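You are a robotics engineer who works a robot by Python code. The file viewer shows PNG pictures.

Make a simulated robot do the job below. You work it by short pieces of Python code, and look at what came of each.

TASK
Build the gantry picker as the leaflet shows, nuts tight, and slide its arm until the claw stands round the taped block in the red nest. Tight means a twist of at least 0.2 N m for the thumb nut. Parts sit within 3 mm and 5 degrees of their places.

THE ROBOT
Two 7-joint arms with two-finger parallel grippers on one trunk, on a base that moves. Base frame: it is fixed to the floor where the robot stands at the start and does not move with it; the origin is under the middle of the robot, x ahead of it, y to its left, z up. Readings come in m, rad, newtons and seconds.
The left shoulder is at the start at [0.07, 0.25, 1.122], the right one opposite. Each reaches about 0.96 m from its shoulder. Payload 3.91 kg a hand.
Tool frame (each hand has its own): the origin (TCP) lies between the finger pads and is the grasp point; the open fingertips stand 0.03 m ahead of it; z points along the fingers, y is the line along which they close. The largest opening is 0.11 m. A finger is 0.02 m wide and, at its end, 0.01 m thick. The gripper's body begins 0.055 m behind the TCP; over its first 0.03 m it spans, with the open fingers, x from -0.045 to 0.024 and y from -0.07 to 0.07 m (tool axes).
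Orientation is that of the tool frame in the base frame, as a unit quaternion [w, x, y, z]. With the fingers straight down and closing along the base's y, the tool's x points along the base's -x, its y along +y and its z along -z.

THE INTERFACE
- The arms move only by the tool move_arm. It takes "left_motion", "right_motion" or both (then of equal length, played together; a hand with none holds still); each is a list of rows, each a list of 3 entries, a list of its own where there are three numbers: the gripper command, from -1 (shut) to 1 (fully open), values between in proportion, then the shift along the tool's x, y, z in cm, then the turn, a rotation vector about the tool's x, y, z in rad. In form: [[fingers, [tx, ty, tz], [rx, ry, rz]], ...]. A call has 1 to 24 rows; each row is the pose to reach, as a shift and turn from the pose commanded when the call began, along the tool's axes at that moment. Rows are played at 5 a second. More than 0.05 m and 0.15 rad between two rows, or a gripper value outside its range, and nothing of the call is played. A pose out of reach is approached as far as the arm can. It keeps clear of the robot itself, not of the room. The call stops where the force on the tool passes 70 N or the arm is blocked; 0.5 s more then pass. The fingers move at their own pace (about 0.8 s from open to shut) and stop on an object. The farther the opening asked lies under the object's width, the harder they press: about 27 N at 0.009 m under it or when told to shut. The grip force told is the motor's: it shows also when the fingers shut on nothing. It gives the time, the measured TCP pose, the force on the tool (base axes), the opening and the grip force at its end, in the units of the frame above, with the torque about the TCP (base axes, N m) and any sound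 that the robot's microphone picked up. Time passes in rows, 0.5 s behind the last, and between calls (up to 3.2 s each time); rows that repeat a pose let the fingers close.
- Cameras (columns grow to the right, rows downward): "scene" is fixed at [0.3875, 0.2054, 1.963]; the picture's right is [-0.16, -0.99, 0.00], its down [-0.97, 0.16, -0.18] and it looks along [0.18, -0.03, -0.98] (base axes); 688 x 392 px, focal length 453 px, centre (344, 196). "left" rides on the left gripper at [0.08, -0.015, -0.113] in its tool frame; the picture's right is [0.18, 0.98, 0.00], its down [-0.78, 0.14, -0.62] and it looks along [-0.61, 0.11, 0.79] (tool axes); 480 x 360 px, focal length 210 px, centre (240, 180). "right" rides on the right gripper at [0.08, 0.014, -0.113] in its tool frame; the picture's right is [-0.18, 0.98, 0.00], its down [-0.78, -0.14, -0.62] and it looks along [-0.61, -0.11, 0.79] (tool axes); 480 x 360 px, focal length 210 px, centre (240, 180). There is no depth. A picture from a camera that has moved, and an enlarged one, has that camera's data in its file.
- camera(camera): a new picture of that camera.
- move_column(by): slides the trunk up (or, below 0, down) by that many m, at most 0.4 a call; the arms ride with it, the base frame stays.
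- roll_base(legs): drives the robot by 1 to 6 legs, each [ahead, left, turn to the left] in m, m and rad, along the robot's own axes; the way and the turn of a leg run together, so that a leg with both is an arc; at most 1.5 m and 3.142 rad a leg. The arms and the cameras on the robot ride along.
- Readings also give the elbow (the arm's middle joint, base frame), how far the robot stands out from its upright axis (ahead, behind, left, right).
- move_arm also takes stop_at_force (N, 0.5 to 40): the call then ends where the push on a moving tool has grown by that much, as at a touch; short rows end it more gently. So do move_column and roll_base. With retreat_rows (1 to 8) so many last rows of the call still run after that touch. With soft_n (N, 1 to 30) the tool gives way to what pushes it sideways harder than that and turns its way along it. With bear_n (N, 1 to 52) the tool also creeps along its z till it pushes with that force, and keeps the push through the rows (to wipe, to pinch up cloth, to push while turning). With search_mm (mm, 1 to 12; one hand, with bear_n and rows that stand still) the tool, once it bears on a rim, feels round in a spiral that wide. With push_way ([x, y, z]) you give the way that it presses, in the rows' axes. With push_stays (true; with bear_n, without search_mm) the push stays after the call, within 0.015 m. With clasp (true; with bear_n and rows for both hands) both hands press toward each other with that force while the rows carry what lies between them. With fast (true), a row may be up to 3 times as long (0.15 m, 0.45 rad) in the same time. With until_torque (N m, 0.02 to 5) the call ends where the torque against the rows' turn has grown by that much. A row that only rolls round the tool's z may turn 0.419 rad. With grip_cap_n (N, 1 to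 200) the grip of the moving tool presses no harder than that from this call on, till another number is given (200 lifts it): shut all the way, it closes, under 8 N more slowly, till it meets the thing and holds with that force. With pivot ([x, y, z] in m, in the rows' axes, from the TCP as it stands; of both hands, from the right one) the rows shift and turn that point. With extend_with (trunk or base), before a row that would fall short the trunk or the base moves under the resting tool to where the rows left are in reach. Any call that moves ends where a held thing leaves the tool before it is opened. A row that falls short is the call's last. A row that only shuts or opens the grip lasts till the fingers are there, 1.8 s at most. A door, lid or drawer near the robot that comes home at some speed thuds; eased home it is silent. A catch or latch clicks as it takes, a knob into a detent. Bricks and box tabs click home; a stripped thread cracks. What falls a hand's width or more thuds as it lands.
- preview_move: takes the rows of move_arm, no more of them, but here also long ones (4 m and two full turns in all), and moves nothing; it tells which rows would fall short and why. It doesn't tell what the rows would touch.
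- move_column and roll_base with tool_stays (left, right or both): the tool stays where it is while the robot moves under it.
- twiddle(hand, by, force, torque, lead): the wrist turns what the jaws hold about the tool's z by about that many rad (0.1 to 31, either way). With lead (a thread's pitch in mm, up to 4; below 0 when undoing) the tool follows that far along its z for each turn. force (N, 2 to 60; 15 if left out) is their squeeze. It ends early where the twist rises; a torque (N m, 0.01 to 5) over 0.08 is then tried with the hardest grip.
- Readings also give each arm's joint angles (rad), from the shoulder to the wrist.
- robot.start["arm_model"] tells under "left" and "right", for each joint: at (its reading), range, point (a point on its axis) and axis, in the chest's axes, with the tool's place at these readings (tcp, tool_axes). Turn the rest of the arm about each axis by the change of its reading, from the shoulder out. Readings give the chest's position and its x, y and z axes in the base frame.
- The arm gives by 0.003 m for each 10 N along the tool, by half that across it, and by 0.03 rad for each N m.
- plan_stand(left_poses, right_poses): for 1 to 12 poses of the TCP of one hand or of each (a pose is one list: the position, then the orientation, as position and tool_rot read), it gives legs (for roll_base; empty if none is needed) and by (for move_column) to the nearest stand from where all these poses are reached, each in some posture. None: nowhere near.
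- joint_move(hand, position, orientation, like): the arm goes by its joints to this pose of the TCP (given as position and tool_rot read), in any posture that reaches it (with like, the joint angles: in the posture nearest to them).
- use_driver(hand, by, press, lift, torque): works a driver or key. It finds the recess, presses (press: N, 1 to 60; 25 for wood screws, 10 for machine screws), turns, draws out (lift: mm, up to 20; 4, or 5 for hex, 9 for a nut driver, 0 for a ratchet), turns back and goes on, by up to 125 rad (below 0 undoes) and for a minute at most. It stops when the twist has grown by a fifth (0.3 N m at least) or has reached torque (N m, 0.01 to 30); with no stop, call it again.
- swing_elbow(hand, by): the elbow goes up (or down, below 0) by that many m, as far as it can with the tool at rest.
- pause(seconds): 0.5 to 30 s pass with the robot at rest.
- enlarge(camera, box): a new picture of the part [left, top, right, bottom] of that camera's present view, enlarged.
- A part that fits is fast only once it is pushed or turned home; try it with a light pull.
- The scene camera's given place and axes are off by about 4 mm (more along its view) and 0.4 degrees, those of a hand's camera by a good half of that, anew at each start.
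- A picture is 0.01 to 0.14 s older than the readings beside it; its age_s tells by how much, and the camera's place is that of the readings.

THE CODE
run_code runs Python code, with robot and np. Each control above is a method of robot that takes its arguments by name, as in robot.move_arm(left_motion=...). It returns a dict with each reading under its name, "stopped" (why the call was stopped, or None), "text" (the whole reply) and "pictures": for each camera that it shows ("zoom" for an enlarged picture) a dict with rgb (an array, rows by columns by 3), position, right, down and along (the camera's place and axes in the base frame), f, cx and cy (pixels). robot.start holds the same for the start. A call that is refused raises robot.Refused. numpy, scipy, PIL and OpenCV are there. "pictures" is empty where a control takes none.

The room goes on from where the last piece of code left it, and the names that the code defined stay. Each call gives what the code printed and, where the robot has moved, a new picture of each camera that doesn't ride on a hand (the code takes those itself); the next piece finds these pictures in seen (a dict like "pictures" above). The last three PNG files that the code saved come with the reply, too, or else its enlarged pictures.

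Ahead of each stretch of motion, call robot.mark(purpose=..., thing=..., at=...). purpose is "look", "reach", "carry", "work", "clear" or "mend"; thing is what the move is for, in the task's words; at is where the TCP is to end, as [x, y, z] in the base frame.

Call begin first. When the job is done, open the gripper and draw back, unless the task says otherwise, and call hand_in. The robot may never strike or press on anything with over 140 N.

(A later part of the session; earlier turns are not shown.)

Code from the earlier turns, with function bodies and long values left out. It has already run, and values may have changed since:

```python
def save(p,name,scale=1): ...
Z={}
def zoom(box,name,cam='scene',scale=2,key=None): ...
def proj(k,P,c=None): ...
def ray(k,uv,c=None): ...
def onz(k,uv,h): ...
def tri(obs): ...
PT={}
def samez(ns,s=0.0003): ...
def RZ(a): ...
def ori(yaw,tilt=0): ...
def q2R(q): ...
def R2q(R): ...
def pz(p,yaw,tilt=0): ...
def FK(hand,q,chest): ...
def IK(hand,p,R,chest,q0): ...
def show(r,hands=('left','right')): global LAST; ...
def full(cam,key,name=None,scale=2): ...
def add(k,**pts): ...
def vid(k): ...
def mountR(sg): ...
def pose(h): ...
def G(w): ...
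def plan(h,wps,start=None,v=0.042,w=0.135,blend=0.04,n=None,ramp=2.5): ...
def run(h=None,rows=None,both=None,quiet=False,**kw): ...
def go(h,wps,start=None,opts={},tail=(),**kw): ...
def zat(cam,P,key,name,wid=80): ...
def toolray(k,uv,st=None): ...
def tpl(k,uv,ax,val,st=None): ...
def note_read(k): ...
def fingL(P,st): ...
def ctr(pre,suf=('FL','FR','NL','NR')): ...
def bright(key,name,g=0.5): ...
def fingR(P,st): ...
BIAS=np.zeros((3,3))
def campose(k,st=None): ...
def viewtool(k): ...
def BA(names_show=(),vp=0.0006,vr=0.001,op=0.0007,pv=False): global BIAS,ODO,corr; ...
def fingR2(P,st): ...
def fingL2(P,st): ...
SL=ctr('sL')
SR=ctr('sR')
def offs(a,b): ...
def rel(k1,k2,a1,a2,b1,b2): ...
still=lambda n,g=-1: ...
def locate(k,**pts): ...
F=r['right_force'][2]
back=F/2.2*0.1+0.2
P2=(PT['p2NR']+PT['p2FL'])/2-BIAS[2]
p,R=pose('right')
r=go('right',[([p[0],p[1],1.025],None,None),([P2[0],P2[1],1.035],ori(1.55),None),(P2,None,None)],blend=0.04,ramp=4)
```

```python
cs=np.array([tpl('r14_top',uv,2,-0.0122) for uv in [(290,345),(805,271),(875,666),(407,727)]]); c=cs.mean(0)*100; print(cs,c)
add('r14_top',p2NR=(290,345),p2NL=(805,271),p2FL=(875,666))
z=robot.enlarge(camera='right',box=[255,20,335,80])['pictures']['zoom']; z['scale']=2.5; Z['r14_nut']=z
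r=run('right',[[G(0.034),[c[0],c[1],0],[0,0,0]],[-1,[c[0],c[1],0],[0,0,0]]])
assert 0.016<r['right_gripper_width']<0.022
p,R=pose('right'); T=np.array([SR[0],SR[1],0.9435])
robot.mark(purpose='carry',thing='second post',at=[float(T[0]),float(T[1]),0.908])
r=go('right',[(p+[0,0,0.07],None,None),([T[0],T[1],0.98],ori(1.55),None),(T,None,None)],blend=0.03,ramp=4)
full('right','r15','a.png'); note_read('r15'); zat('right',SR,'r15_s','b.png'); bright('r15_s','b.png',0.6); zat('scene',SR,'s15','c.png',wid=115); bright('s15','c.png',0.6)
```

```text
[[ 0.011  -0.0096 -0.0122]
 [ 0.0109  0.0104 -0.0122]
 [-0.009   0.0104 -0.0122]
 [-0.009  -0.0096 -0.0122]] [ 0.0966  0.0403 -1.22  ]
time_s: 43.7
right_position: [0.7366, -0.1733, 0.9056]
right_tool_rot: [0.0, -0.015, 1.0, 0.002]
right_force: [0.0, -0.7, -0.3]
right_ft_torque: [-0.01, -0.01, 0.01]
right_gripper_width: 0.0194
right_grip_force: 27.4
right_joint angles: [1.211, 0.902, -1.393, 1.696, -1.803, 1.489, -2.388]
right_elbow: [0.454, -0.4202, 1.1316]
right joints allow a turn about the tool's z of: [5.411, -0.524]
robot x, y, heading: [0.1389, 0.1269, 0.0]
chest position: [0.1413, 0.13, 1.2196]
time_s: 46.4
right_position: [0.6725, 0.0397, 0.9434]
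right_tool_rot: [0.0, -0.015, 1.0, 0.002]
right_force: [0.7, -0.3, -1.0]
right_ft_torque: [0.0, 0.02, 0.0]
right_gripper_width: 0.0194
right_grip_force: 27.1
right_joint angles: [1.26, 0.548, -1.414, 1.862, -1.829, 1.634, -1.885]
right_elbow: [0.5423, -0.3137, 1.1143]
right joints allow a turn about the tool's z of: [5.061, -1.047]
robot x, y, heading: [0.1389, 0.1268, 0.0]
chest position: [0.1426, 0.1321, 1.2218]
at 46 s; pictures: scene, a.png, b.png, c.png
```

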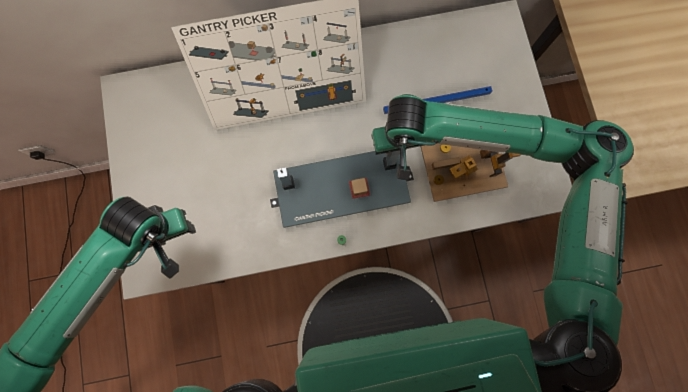

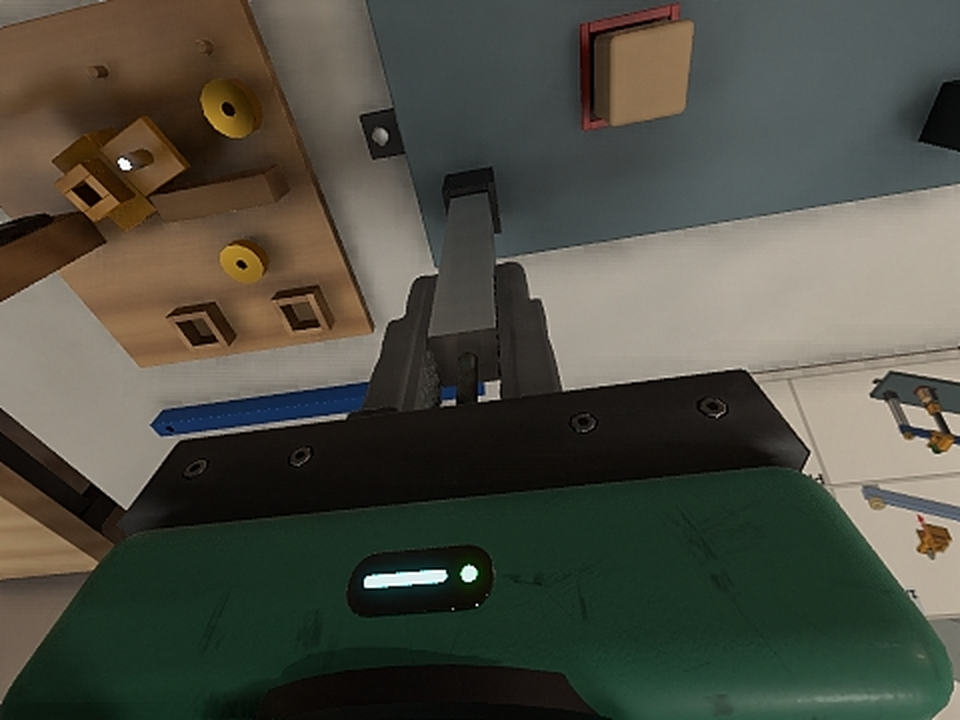

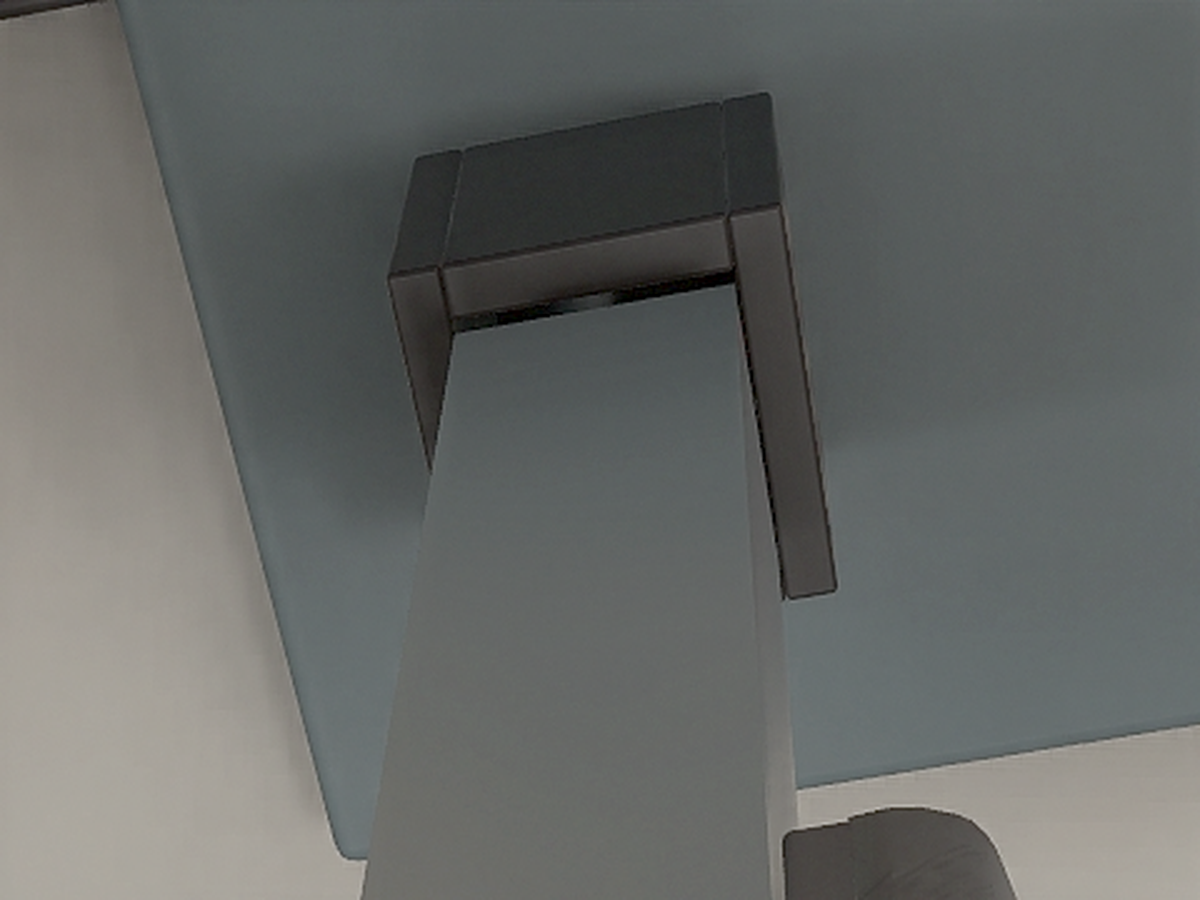

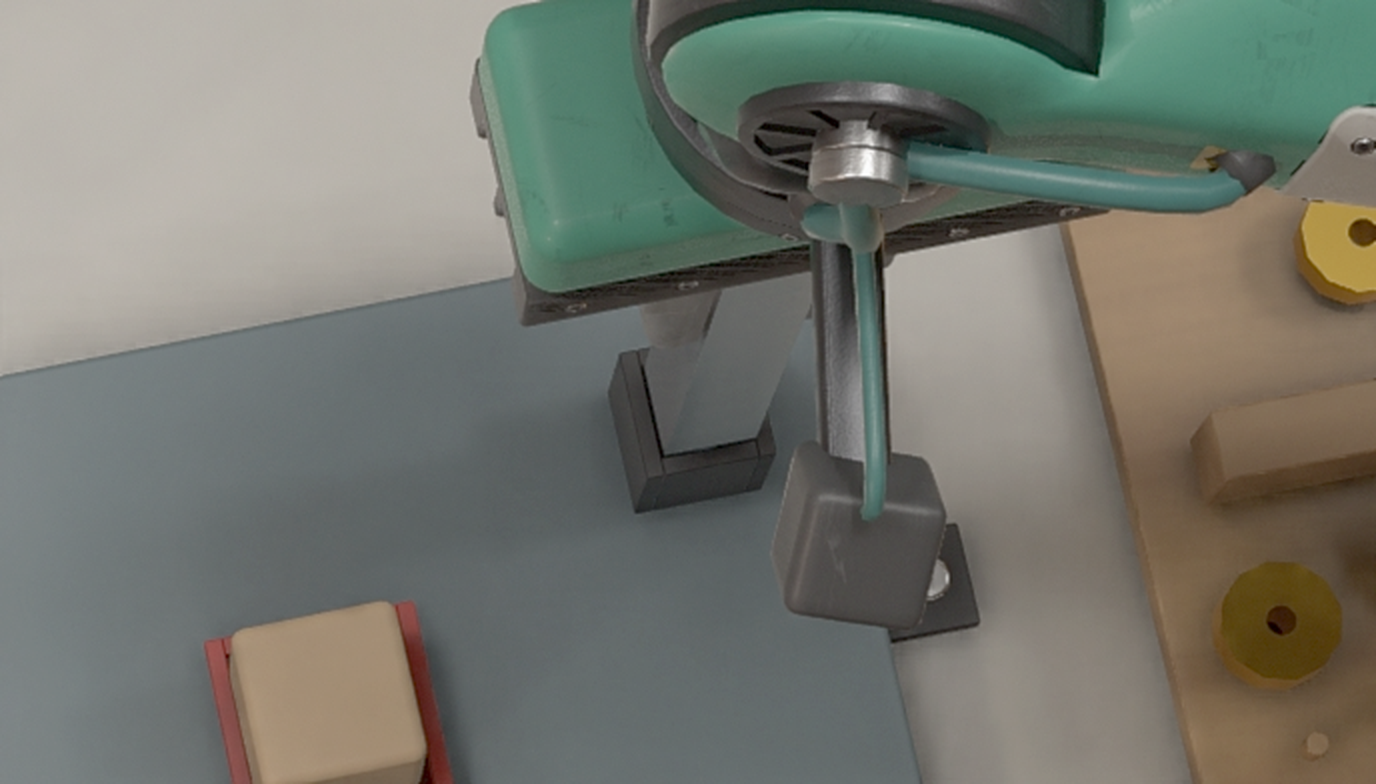

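```python
zoom([20,45,120,120],'a.png',cam='right',key='r15_car',scale=2.5); bright('r15_car','a.png',0.7)
zoom([75,25,155,85],'b.png',cam='right',key='r15_nutA',scale=2.5)
pts=dict(sRNR=(387,277),sRNL=(782,205),sRFL=(838,592),sRNRb=(416,157),sRNLb=(772,92)); add('r15_s',**pts)
p,R=locate('r15_s',**pts)
f=(tpl('r15_s',(454,333),2,0.1163)+tpl('r15_s',(733,283),2,0.1163))/2-[0.01,0,0]
t=(R.T@(SR-p)-f)*100; print(f,t,R)
assert np.abs(t[:2]).max()<0.15
rows=[[-1,[t[0],t[1],z],[0,0,0]] for z in (0.05,0.25,0.5)]+[[-1,[t[0],t[1],z],[0,0,0]] for z in np.arange(0.9,4.6,0.4)]
robot.mark(purpose='work',thing='second post into the right socket',at=[float(SR[0]),float(SR[1]),0.908])
r=run('right',rows,stop_at_force=15)
zoom([195,145,275,205],'c.png',cam='right',key='r16_top',scale=2.5); bright('r16_top','c.png',0.6); print(viewtool('r16_top')[0])
```

```text
r15_s [ 1.48 -0.73 -0.95 -0.45 -0.31  0.07] [ 0.9  0.7  1.8 -0.3 -2.1 -0.8  0.1  1.6 -1.1 -1. ]
[ 0.0007 -0.0005  0.1163] [-0.0639 -0.0179  0.3846] [[-0.9996 -0.0297  0.0008]
 [-0.0297  0.9996  0.0008]
 [-0.0008  0.0008 -1.    ]]
time_s: 49.7
right_position: [0.6721, 0.0396, 0.9078]
right_tool_rot: [0.0, -0.013, 1.0, 0.0]
right_force: [0.3, 0.5, 2.7]
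right_ft_torque: [-0.07, -0.1, -0.04]
right_gripper_width: 0.0194
right_grip_force: 27.3
right_joint angles: [1.216, 0.543, -1.449, 1.833, -1.885, 1.585, -1.895]
right_elbow: [0.5412, -0.3096, 1.1033]
right joints allow a turn about the tool's z of: [5.061, -1.047]
robot x, y, heading: [0.1389, 0.1269, 0.0]
chest position: [0.1424, 0.132, 1.2216]
stopped in row 13 (right hand): the force on the tool changed by as much as was asked; the commanded pose now lies on the row's line, as far along as the tool got
[0.6723 0.0408 0.9087]
at 50 s; pictures: scene, a.png, b.png, c.png
```

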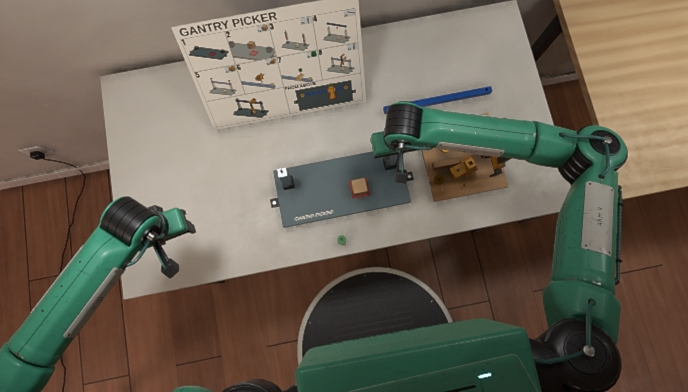

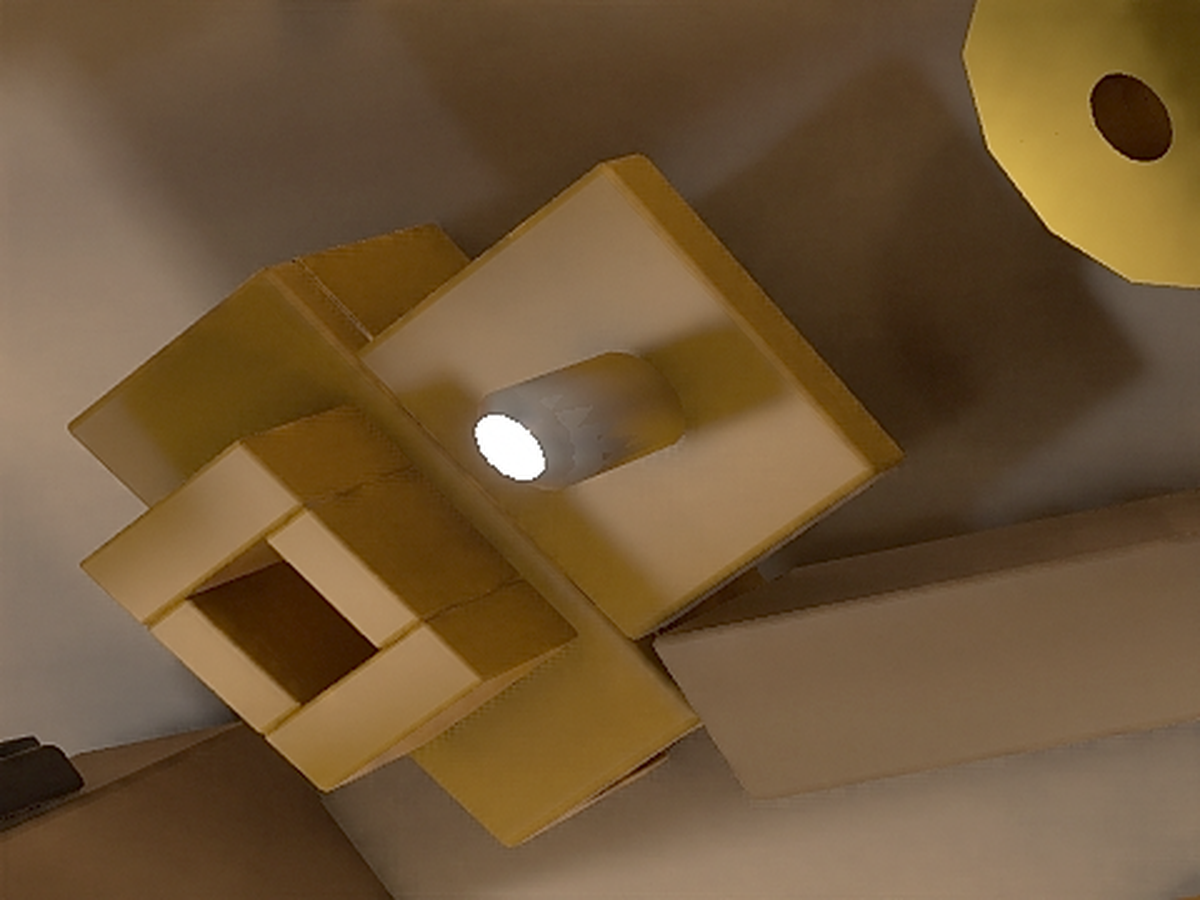

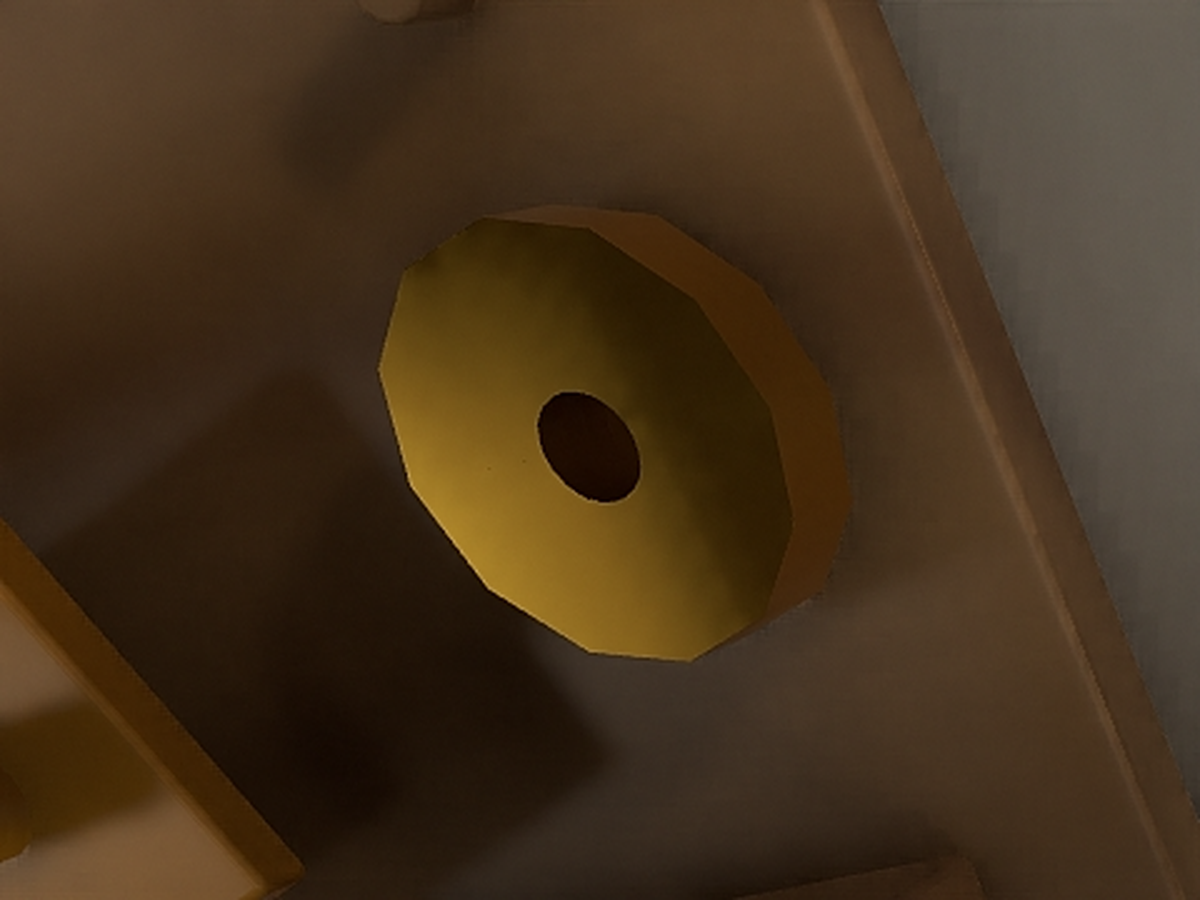

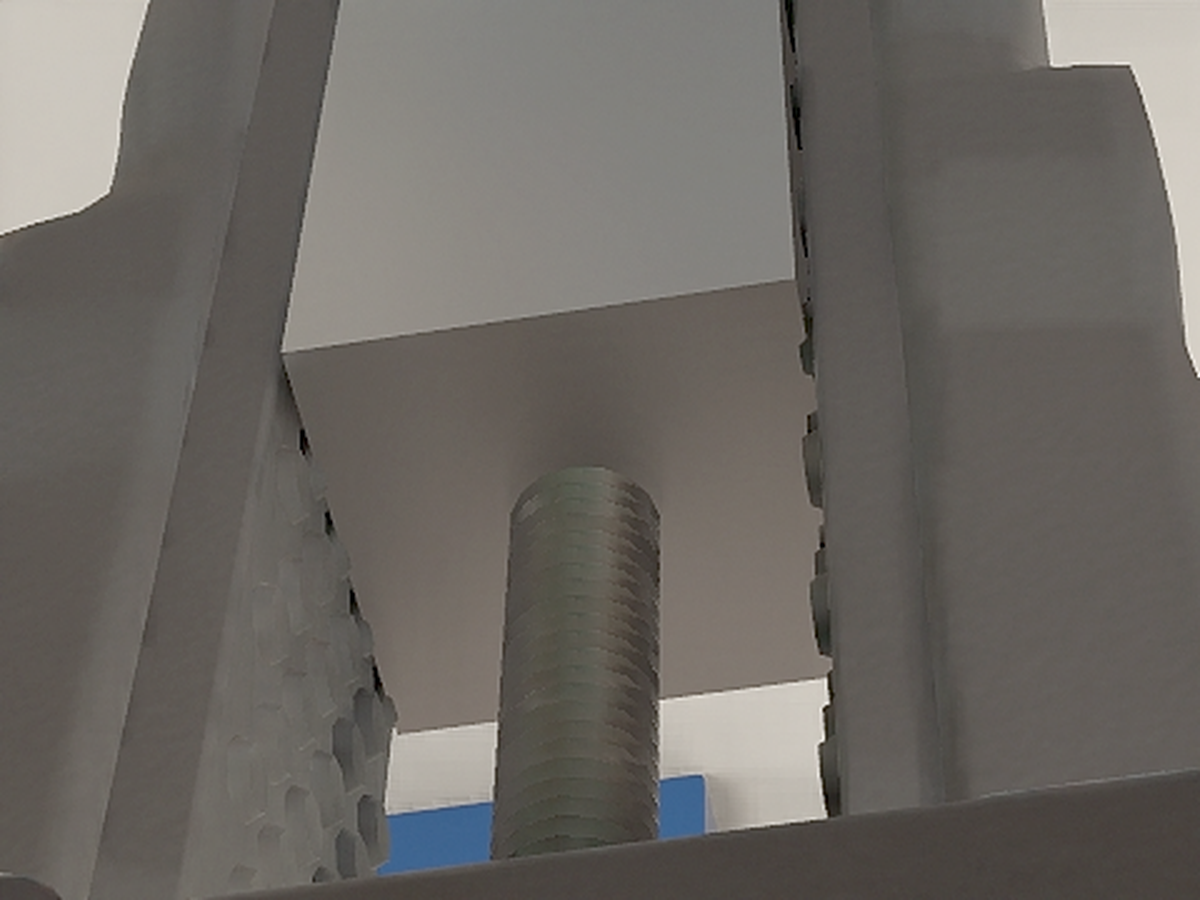

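```python
robot.mark(purpose='clear',thing='second post',at=[0.672,0.04,1.003])
r=run('right',[[G(0.04),[0,0,0],[0,0,0]]])
r=robot.move_column(by=0.095); show(r)
zat('right',SR+[0,0,0.09],'r17_p','a.png',wid=110); note_read('r17_p'); bright('r17_p','a.png',0.6)
zat('left',SL+[0,0,0.08],'l17_p','b.png',wid=130); note_read('l17_p'); bright('l17_p','b.png',0.7)
full('right','r17','c.png')
```

```text
time_s: 50.5
right_position: [0.6718, 0.0398, 0.9074]
right_tool_rot: [0.0, -0.013, 1.0, 0.0]
right_force: [0.7, 0.3, 0.2]
right_mean force: [0.37, 0.05, 0.45]
right_ft_torque: [0.0, -0.01, 0.01]
right_gripper_width: 0.0405
right_grip_force: 0.0
right_joint angles: [1.215, 0.543, -1.45, 1.834, -1.887, 1.585, -1.894]
right_elbow: [0.5412, -0.3096, 1.1033]
right joints allow a turn about the tool's z of: [5.061, -1.047]
robot x, y, heading: [0.1389, 0.1269, 0.0]
chest position: [0.1425, 0.1321, 1.2218]
time_s: 52.2
left_position: [0.5498, 0.5487, 1.0939]
left_tool_rot: [0.003, -0.102, 0.995, -0.002]
left_force: [-0.3, 0.4, -0.1]
left_ft_torque: [-0.01, 0.02, -0.01]
left_gripper_width: 0.058
left_grip_force: 0.1
left_joint angles: [1.41, 1.501, -1.497, 2.227, -1.639, 1.499, -2.21]
left_elbow: [0.2571, 0.7819, 1.3127]
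right_position: [0.6712, 0.0406, 1.0021]
right_tool_rot: [0.0, -0.013, 1.0, 0.0]
right_force: [0.1, -0.5, 0.3]
right_ft_torque: [-0.02, 0.01, -0.01]
right_gripper_width: 0.0405
right_grip_force: 0.1
right_joint angles: [1.21, 0.543, -1.449, 1.834, -1.89, 1.585, -1.895]
right_elbow: [0.5413, -0.3085, 1.196]
robot x, y, heading: [0.1389, 0.1268, 0.0]
chest position: [0.1444, 0.1323, 1.3167]
at 52 s; pictures: scene, a.png, b.png, c.png
```

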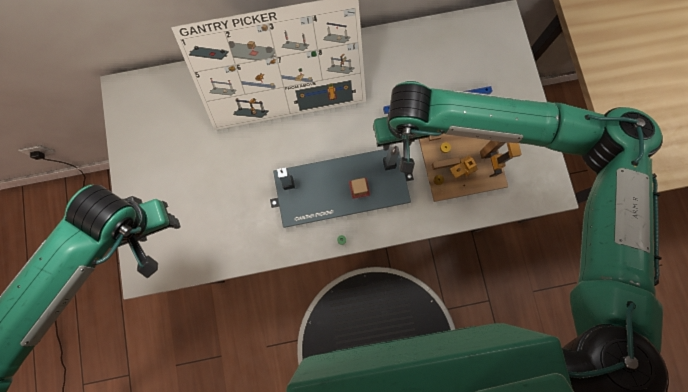

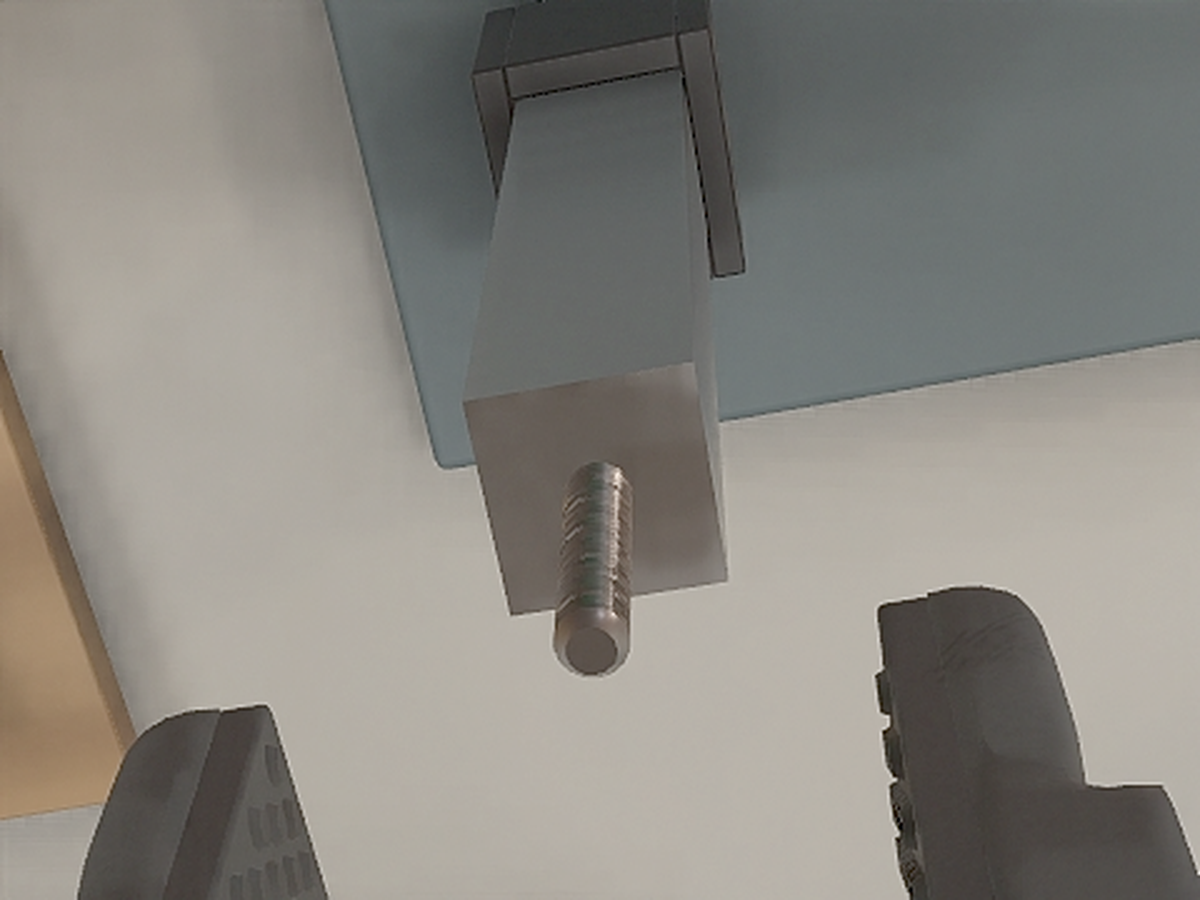

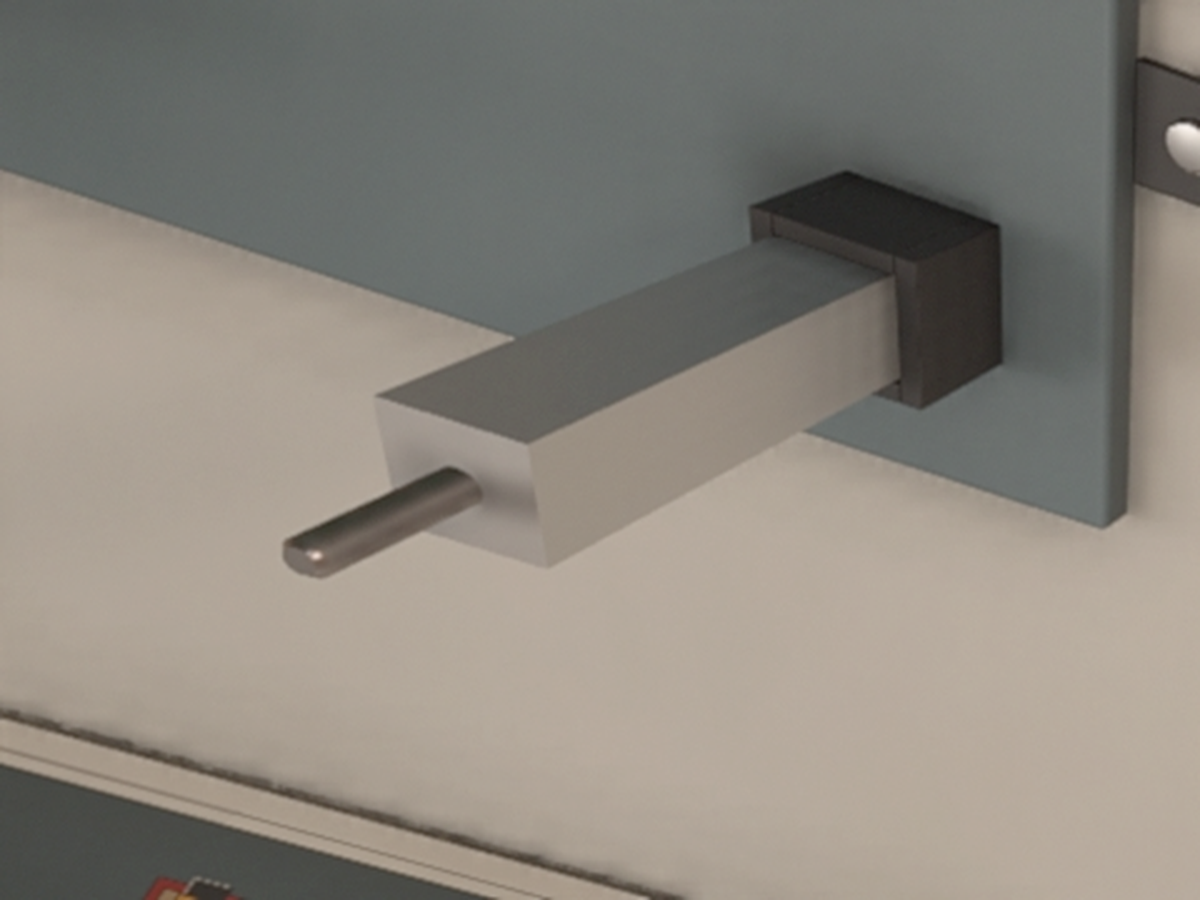

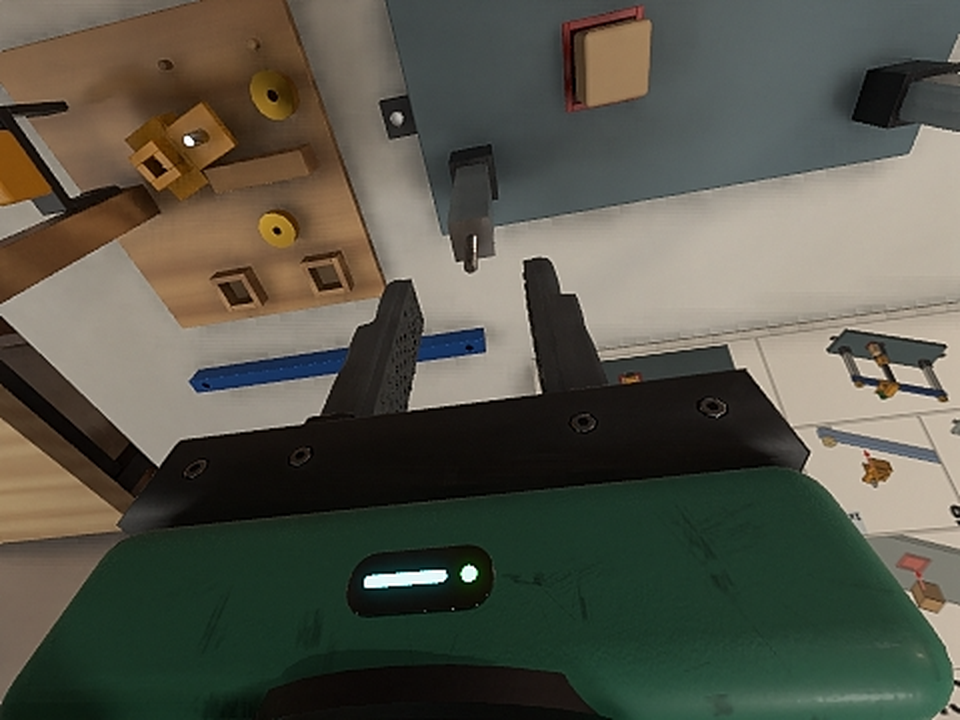

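```python
zoom([400,15,480,75],'a.png',cam='right',key='r17_sL',scale=2.5); bright('r17_sL','a.png',0.5)
zoom([88,110,248,230],'b.png',cam='right',key='r17_b',scale=2.5); bright('r17_b','b.png',0.7)
zoom([0,40,120,130],'c.png',cam='right',key='r17_arm',scale=2.5); bright('r17_arm','c.png',0.6)
```

```text
at 52 s; pictures: a.png, b.png, c.png
```

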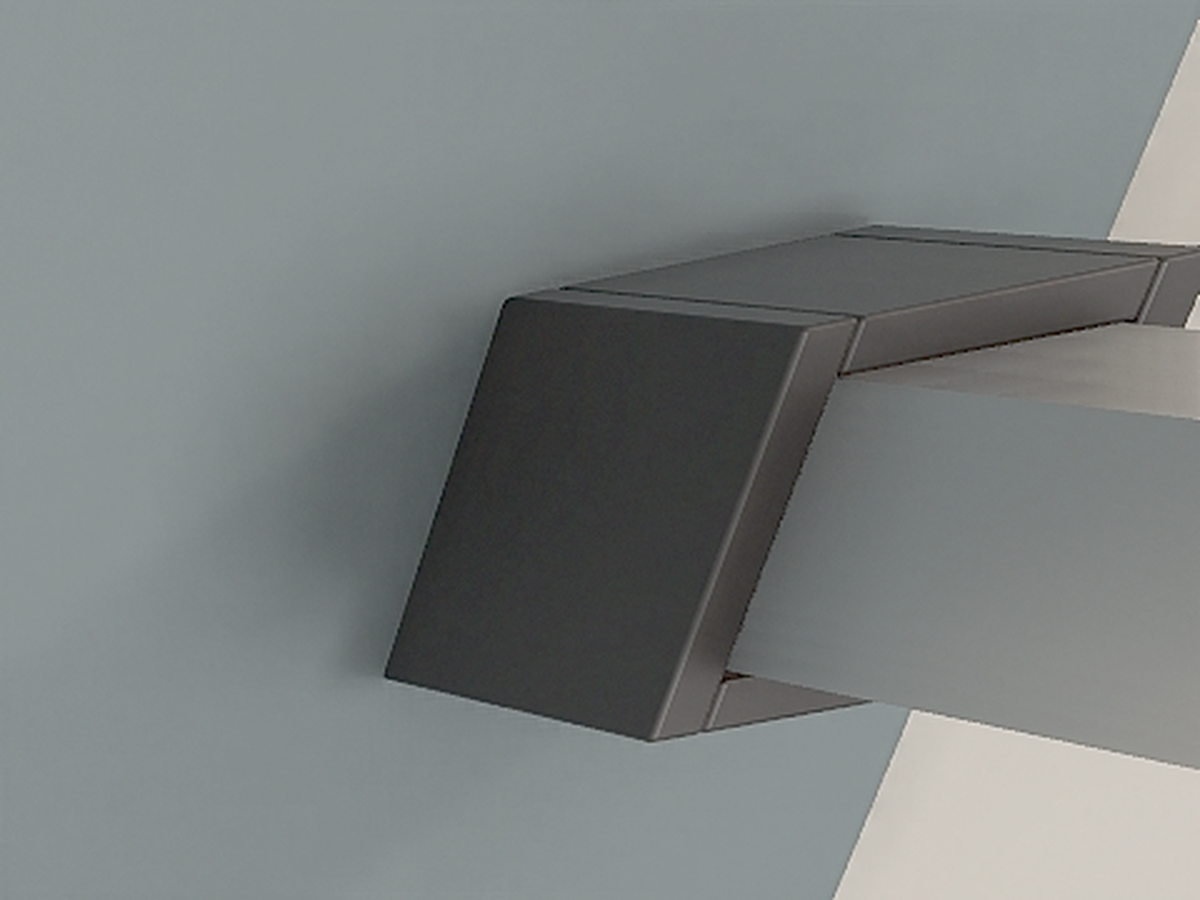

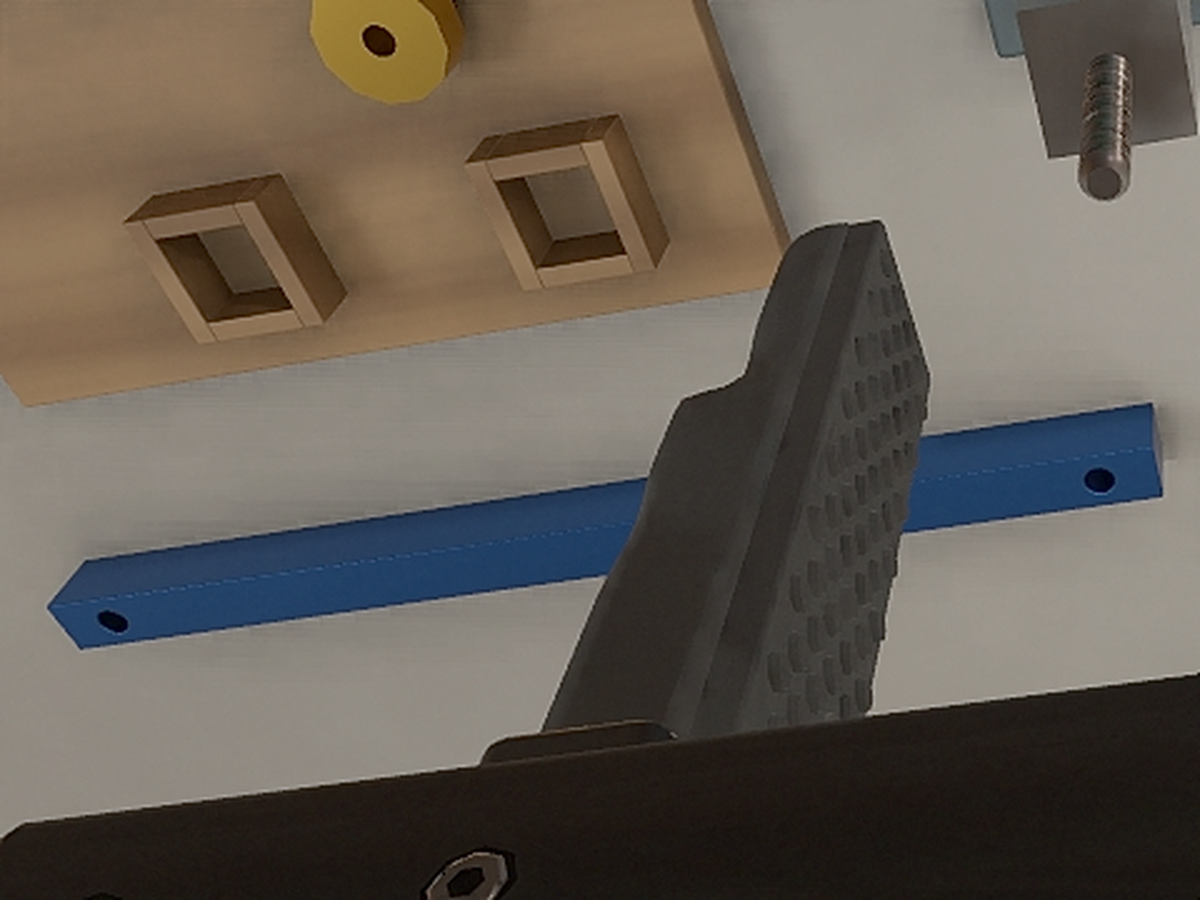

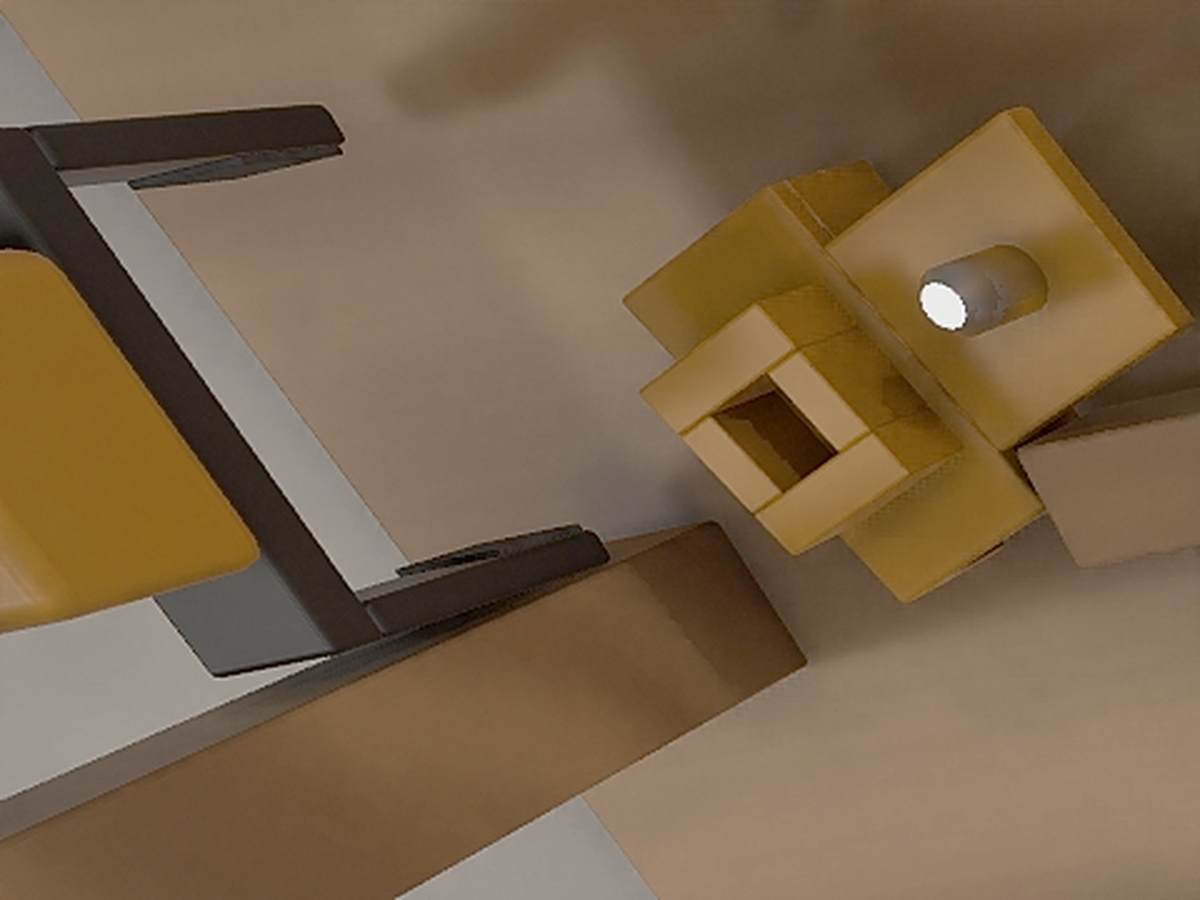

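```python
add('r17_p',sRNR=(471,73),sRNL=(711,29),sRFL=(746,272))
add('r17_sL',sLNR=(804,328),sLFR=(652,742),sLNRb=(505,299))
add('r17_b',nutB=(379,40),bhR=(113,621),bhL=(1100,480),bNR=(47,607),bFR=(81,650),bFL=(1163,496))
add('r17_arm',cpin=(943,305),cH=(622,299),cG=(905,604),cC=(639,392),cB=(794,556),cA=(908,472),cD=(757,303))
add('r15_car',cpin=(509,446),cH=(66,430),cG=(511,850),cC=(79,566),cB=(326,794),cA=(482,680),cD=(243,441),cE=(876,471),cF=(605,161)); add('r15_nutA',nutA=(589,447))
add('l17_p',sLNR=(749,207),sLNL=(917,263),sLFL=(920,409),sLNRb=(846,170),sLNLb=(1001,227),LNR=(375,396),LNL=(528,444),LFL=(547,568),Ltip=(303,562))
add('s14',LNR=(744,419),LNL=(643,438),LFL=(626,341),Ltip=(662,341))
import time; t0=time.time()
BA(['Ltip','LNR','LNL','LFL','bhR','bhL','bNRb','nutA','nutB','cpin','cA','cB','cC','cD','cE','cF','cG','cH','cJ','green'])
print(time.time()-t0)
SL=ctr('sL');SR=ctr('sR');N=ctr('nest'); print(SL,SR,N)
Ltip=PT['Ltip']; Rtip=onz('r17_p',(591,651),Ltip[2]); print(Rtip,[onz('r17_p',uv,PT['LNL'][2]) for uv in [(464,402),(728,581)]])
for a,b in ((Ltip,Rtip),(PT['bhL'],PT['bhR']),(SL,SR)):
    d=a-b; print((a+b)/2,np.linalg.norm(d),np.degrees(np.arctan2(-d[0],d[1])))
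```

```text
nutA [ 0.6072 -0.0788  0.8035] [0.9 0.8 1. ] {'s_tray_bot': [0.2, 0.6], 'l_tray': [0.2, 0.4], 'r1_car': [0.1, 0.1], 'r15_nutA': [-0.2, 0.0]}
nutB [ 0.6899 -0.1146  0.8035] [0.9 0.8 1. ] {'s_tray_bot': [1.2, 0.3], 'l_tray': [0.7, -0.1], 'r_tray': [0.3, 0.2], 'r1_car': [0.7, -0.3], 'r6_nut': [-0.5, 0.2], 'r17_b': [-0.0, 0.3]}
cpin [ 0.6209 -0.1303  0.8273] [0.9 0.8 1. ] {'s_tray_bot': [0.5, 0.6], 'l_tray': [0.5, -0.8], 'r_tray': [-0.4, 0.9], 'r1_car': [0.5, -0.1], 'r17_arm': [-0.1, -0.6], 'r15_car': [0.0, 0.9]}
cA [ 0.6388 -0.1484  0.824 ] [0.9 0.8 1.1] {'s_tray_bot': [-1.2, -1.1], 'l_tray': [0.4, -1.4], 'r1_car': [-0.4, 0.9], 'r17_arm': [-0.1, 0.4], 'r15_car': [-0.2, -0.5]}
cB [ 0.6462 -0.1695  0.8242] [0.9 0.8 1.1] {'s_tray_bot': [-0.5, -0.0], 'l_tray': [1.5, -0.4], 'r1_car': [-0.4, 1.9], 'r17_arm': [-0.5, -0.5], 'r15_car': [-0.6, -0.2]}
cC [ 0.6248 -0.1767  0.8241] [0.9 0.8 1. ] {'s_tray_bot': [0.0, 2.6], 'l_tray': [-2.0, -0.3], 'r_tray': [2.0, 0.3], 'r1_car': [-1.7, -0.0], 'r17_arm': [0.2, 0.3], 'r15_car': [1.4, 0.6]}
cD [ 0.6177 -0.1556  0.8237] [0.9 0.8 1. ] {'s_tray_bot': [0.7, 0.8], 'l_tray': [1.3, -0.2], 'r_tray': [0.4, -0.7], 'r1_car': [0.1, -0.7], 'r17_arm': [0.2, 0.4], 'r15_car': [-0.9, 1.1]}
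cE [ 0.6296 -0.1127  0.81  ] [0.9 0.8 1. ] {'s_tray_bot': [-1.1, -1.9], 'l_tray': [0.9, 0.2], 'r_tray': [0.2, -2.0], 'r1_car': [-0.2, 0.6], 'r15_car': [-1.3, -0.3]}
cF [ 0.6034 -0.1216  0.8095] [0.9 0.8 1. ] {'s_tray_bot': [0.1, -0.3], 'l_tray': [-0.4, -1.5], 'r_tray': [0.1, 0.3], 'r1_car': [0.1, 0.8], 'r15_car': [0.6, -0.1]}
cG [ 0.6571 -0.1689  0.81  ] [0.9 0.8 1.1] {'s_tray_bot': [-1.6, -0.5], 'l_tray': [1.2, 0.6], 'r_tray': [-1.8, 2.4], 'r1_car': [0.2, 1.0], 'r17_arm': [-0.2, -0.8], 'r15_car': [-0.9, -1.4]}
cH [ 0.6157 -0.1825  0.8104] [0.9 0.8 1. ] {'s_tray_bot': [-1.3, 0.1], 'l_tray': [-1.3, 0.4], 'r_tray': [-1.3, 1.5], 'r1_car': [0.4, -0.7], 'r17_arm': [0.1, 0.9], 'r15_car': [0.4, -1.2]}
cJ [ 0.6065 -0.1554  0.8099] [0.9 0.8 1.1] {'l_tray': [-0.6, 1.3], 'r_tray': [-0.3, -0.8], 'r1_car': [0.3, -0.6]}
bhR [ 0.8317 -0.2591  0.7985] [1.  0.9 1.2] {'s_beam': [1.3, 0.5], 'l_posts': [0.3, 0.1], 'r1_posts': [0.7, 0.0], 'r17_b': [0.1, 0.3]}
bNRb [ 0.8245 -0.2738  0.7792] [1.  0.9 1.2] {'s_beam': [-0.8, -0.8], 'l_posts': [-0.2, -1.2], 'r1_posts': [-0.2, 0.3]}
green [0.4959 0.1972 0.7997] [0.9 0.8 3.2] {'s_green': [0.1, -0.1], 'l_plate': [0.1, -0.1]}
bhL [0.8242 0.0107 0.7985] [0.9 0.8 1.1] {'r1_beam': [-0.1, 0.5], 's_beam': [0.5, 0.5], 'l1_beam': [0.5, -0.2], 'r6_b': [0.2, 0.1], 'r17_b': [-0.5, 0.3]}
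LNR [0.6543 0.2993 0.9198] [0.8 0.8 1.1] {'l17_p': [-0.0, -0.4], 's14': [-0.3, -0.5]}
LNL [0.6536 0.3193 0.9201] [0.8 0.8 1.1] {'l17_p': [0.0, 0.2], 's14': [0.2, 0.3]}
LFL [0.6734 0.3198 0.9203] [0.9 0.8 1.1] {'l17_p': [0.0, 0.4], 's14': [0.3, 0.4]}
Ltip [0.664  0.3096 0.9507] [0.8 0.8 1. ] {'l17_p': [-0.0, -0.0], 's14': [-0.0, -0.0]}
mount [[ 1.06 -0.89  7.85  2.16 -3.76  4.84]
 [-2.11  0.78 -0.56  3.04 -1.01  1.12]
 [ 2.97  1.33  2.94 -2.6   3.82 -4.91]] odo [-0.1222 -0.0197  0.1092] bias [[ 0.3743 -0.1692  0.2699]
 [-0.4905  0.3082 -0.0905]] cost 135.78362336880755
4.705785751342773
[0.6643 0.31   0.8222] [0.6719 0.0399 0.8223] [0.6214 0.1286 0.794 ]
[0.6724 0.0399 0.9507] [array([0.6625, 0.0298, 0.9201]), array([0.682 , 0.0502, 0.9201])]
[0.6682 0.1748 0.9507] 0.26987849298929245 1.7718468311134834
[ 0.8279 -0.1242  0.7985] 0.2698216647499139 1.600598718530056
[0.6681 0.1749 0.8223] 0.270162314920255 1.62292757529893
at 52 s; pictures: none, as the robot has not moved
```

```python
BC=(PT['bhL']+PT['bhR'])/2; T=BC-BIAS[2]; T[2]=0.8135
p,R=pose('right')
rows=plan('right',[([T[0],T[1],0.94],ori(-88.4),None),(T,None,None)],blend=0.05,ramp=4)
print(len(rows),[np.round(a[0],3) for a in plan.path[:6]]); print(robot.preview_move(right_motion=rows)['text'])
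```

```text
19 [array([0.673, 0.039, 1.002]), array([0.677, 0.034, 1.   ]), array([0.685, 0.026, 0.997]), array([0.695, 0.015, 0.993]), array([0.708, 0.002, 0.987]), array([ 0.722, -0.012,  0.982])]
every row is in reach
at 52 s; pictures: scene
```

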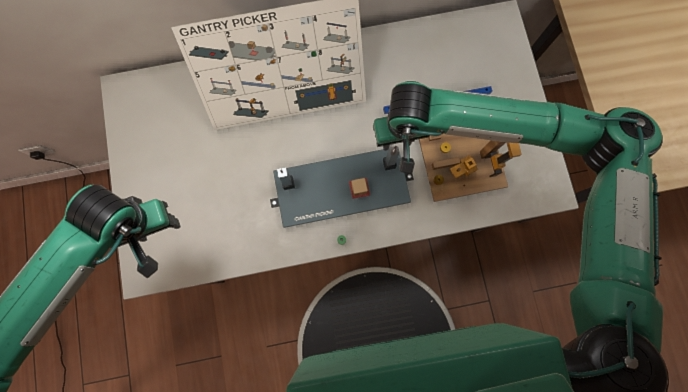

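```python
robot.mark(purpose='reach',thing='blue beam',at=T.tolist())
r=run('right',rows)
full('right','r18','a.png'); note_read('r18'); zoom([160,0,400,180],'b.png',cam='right',key='r18_b',scale=2.5); bright('r18_b','b.png',0.7)
zat('scene',SR+[0.07,0,0.06],'s18','c.png',wid=140)
```

```text
time_s: 56.3
right_position: [0.8297, -0.126, 0.8142]
right_tool_rot: [0.001, 0.695, 0.719, -0.002]
right_force: [-0.2, -0.4, 0.3]
right_ft_torque: [-0.01, 0.03, 0.04]
right_gripper_width: 0.0405
right_grip_force: 0.0
right_joint angles: [0.995, 0.492, -1.339, 1.03, -1.988, 1.271, -1.059]
right_elbow: [0.5139, -0.2896, 1.1238]
right joints allow a turn about the tool's z of: [4.363, -1.92]
robot x, y, heading: [0.1389, 0.1268, 0.0]
chest position: [0.1446, 0.1319, 1.3167]
at 56 s; pictures: scene, a.png, b.png, c.png
```

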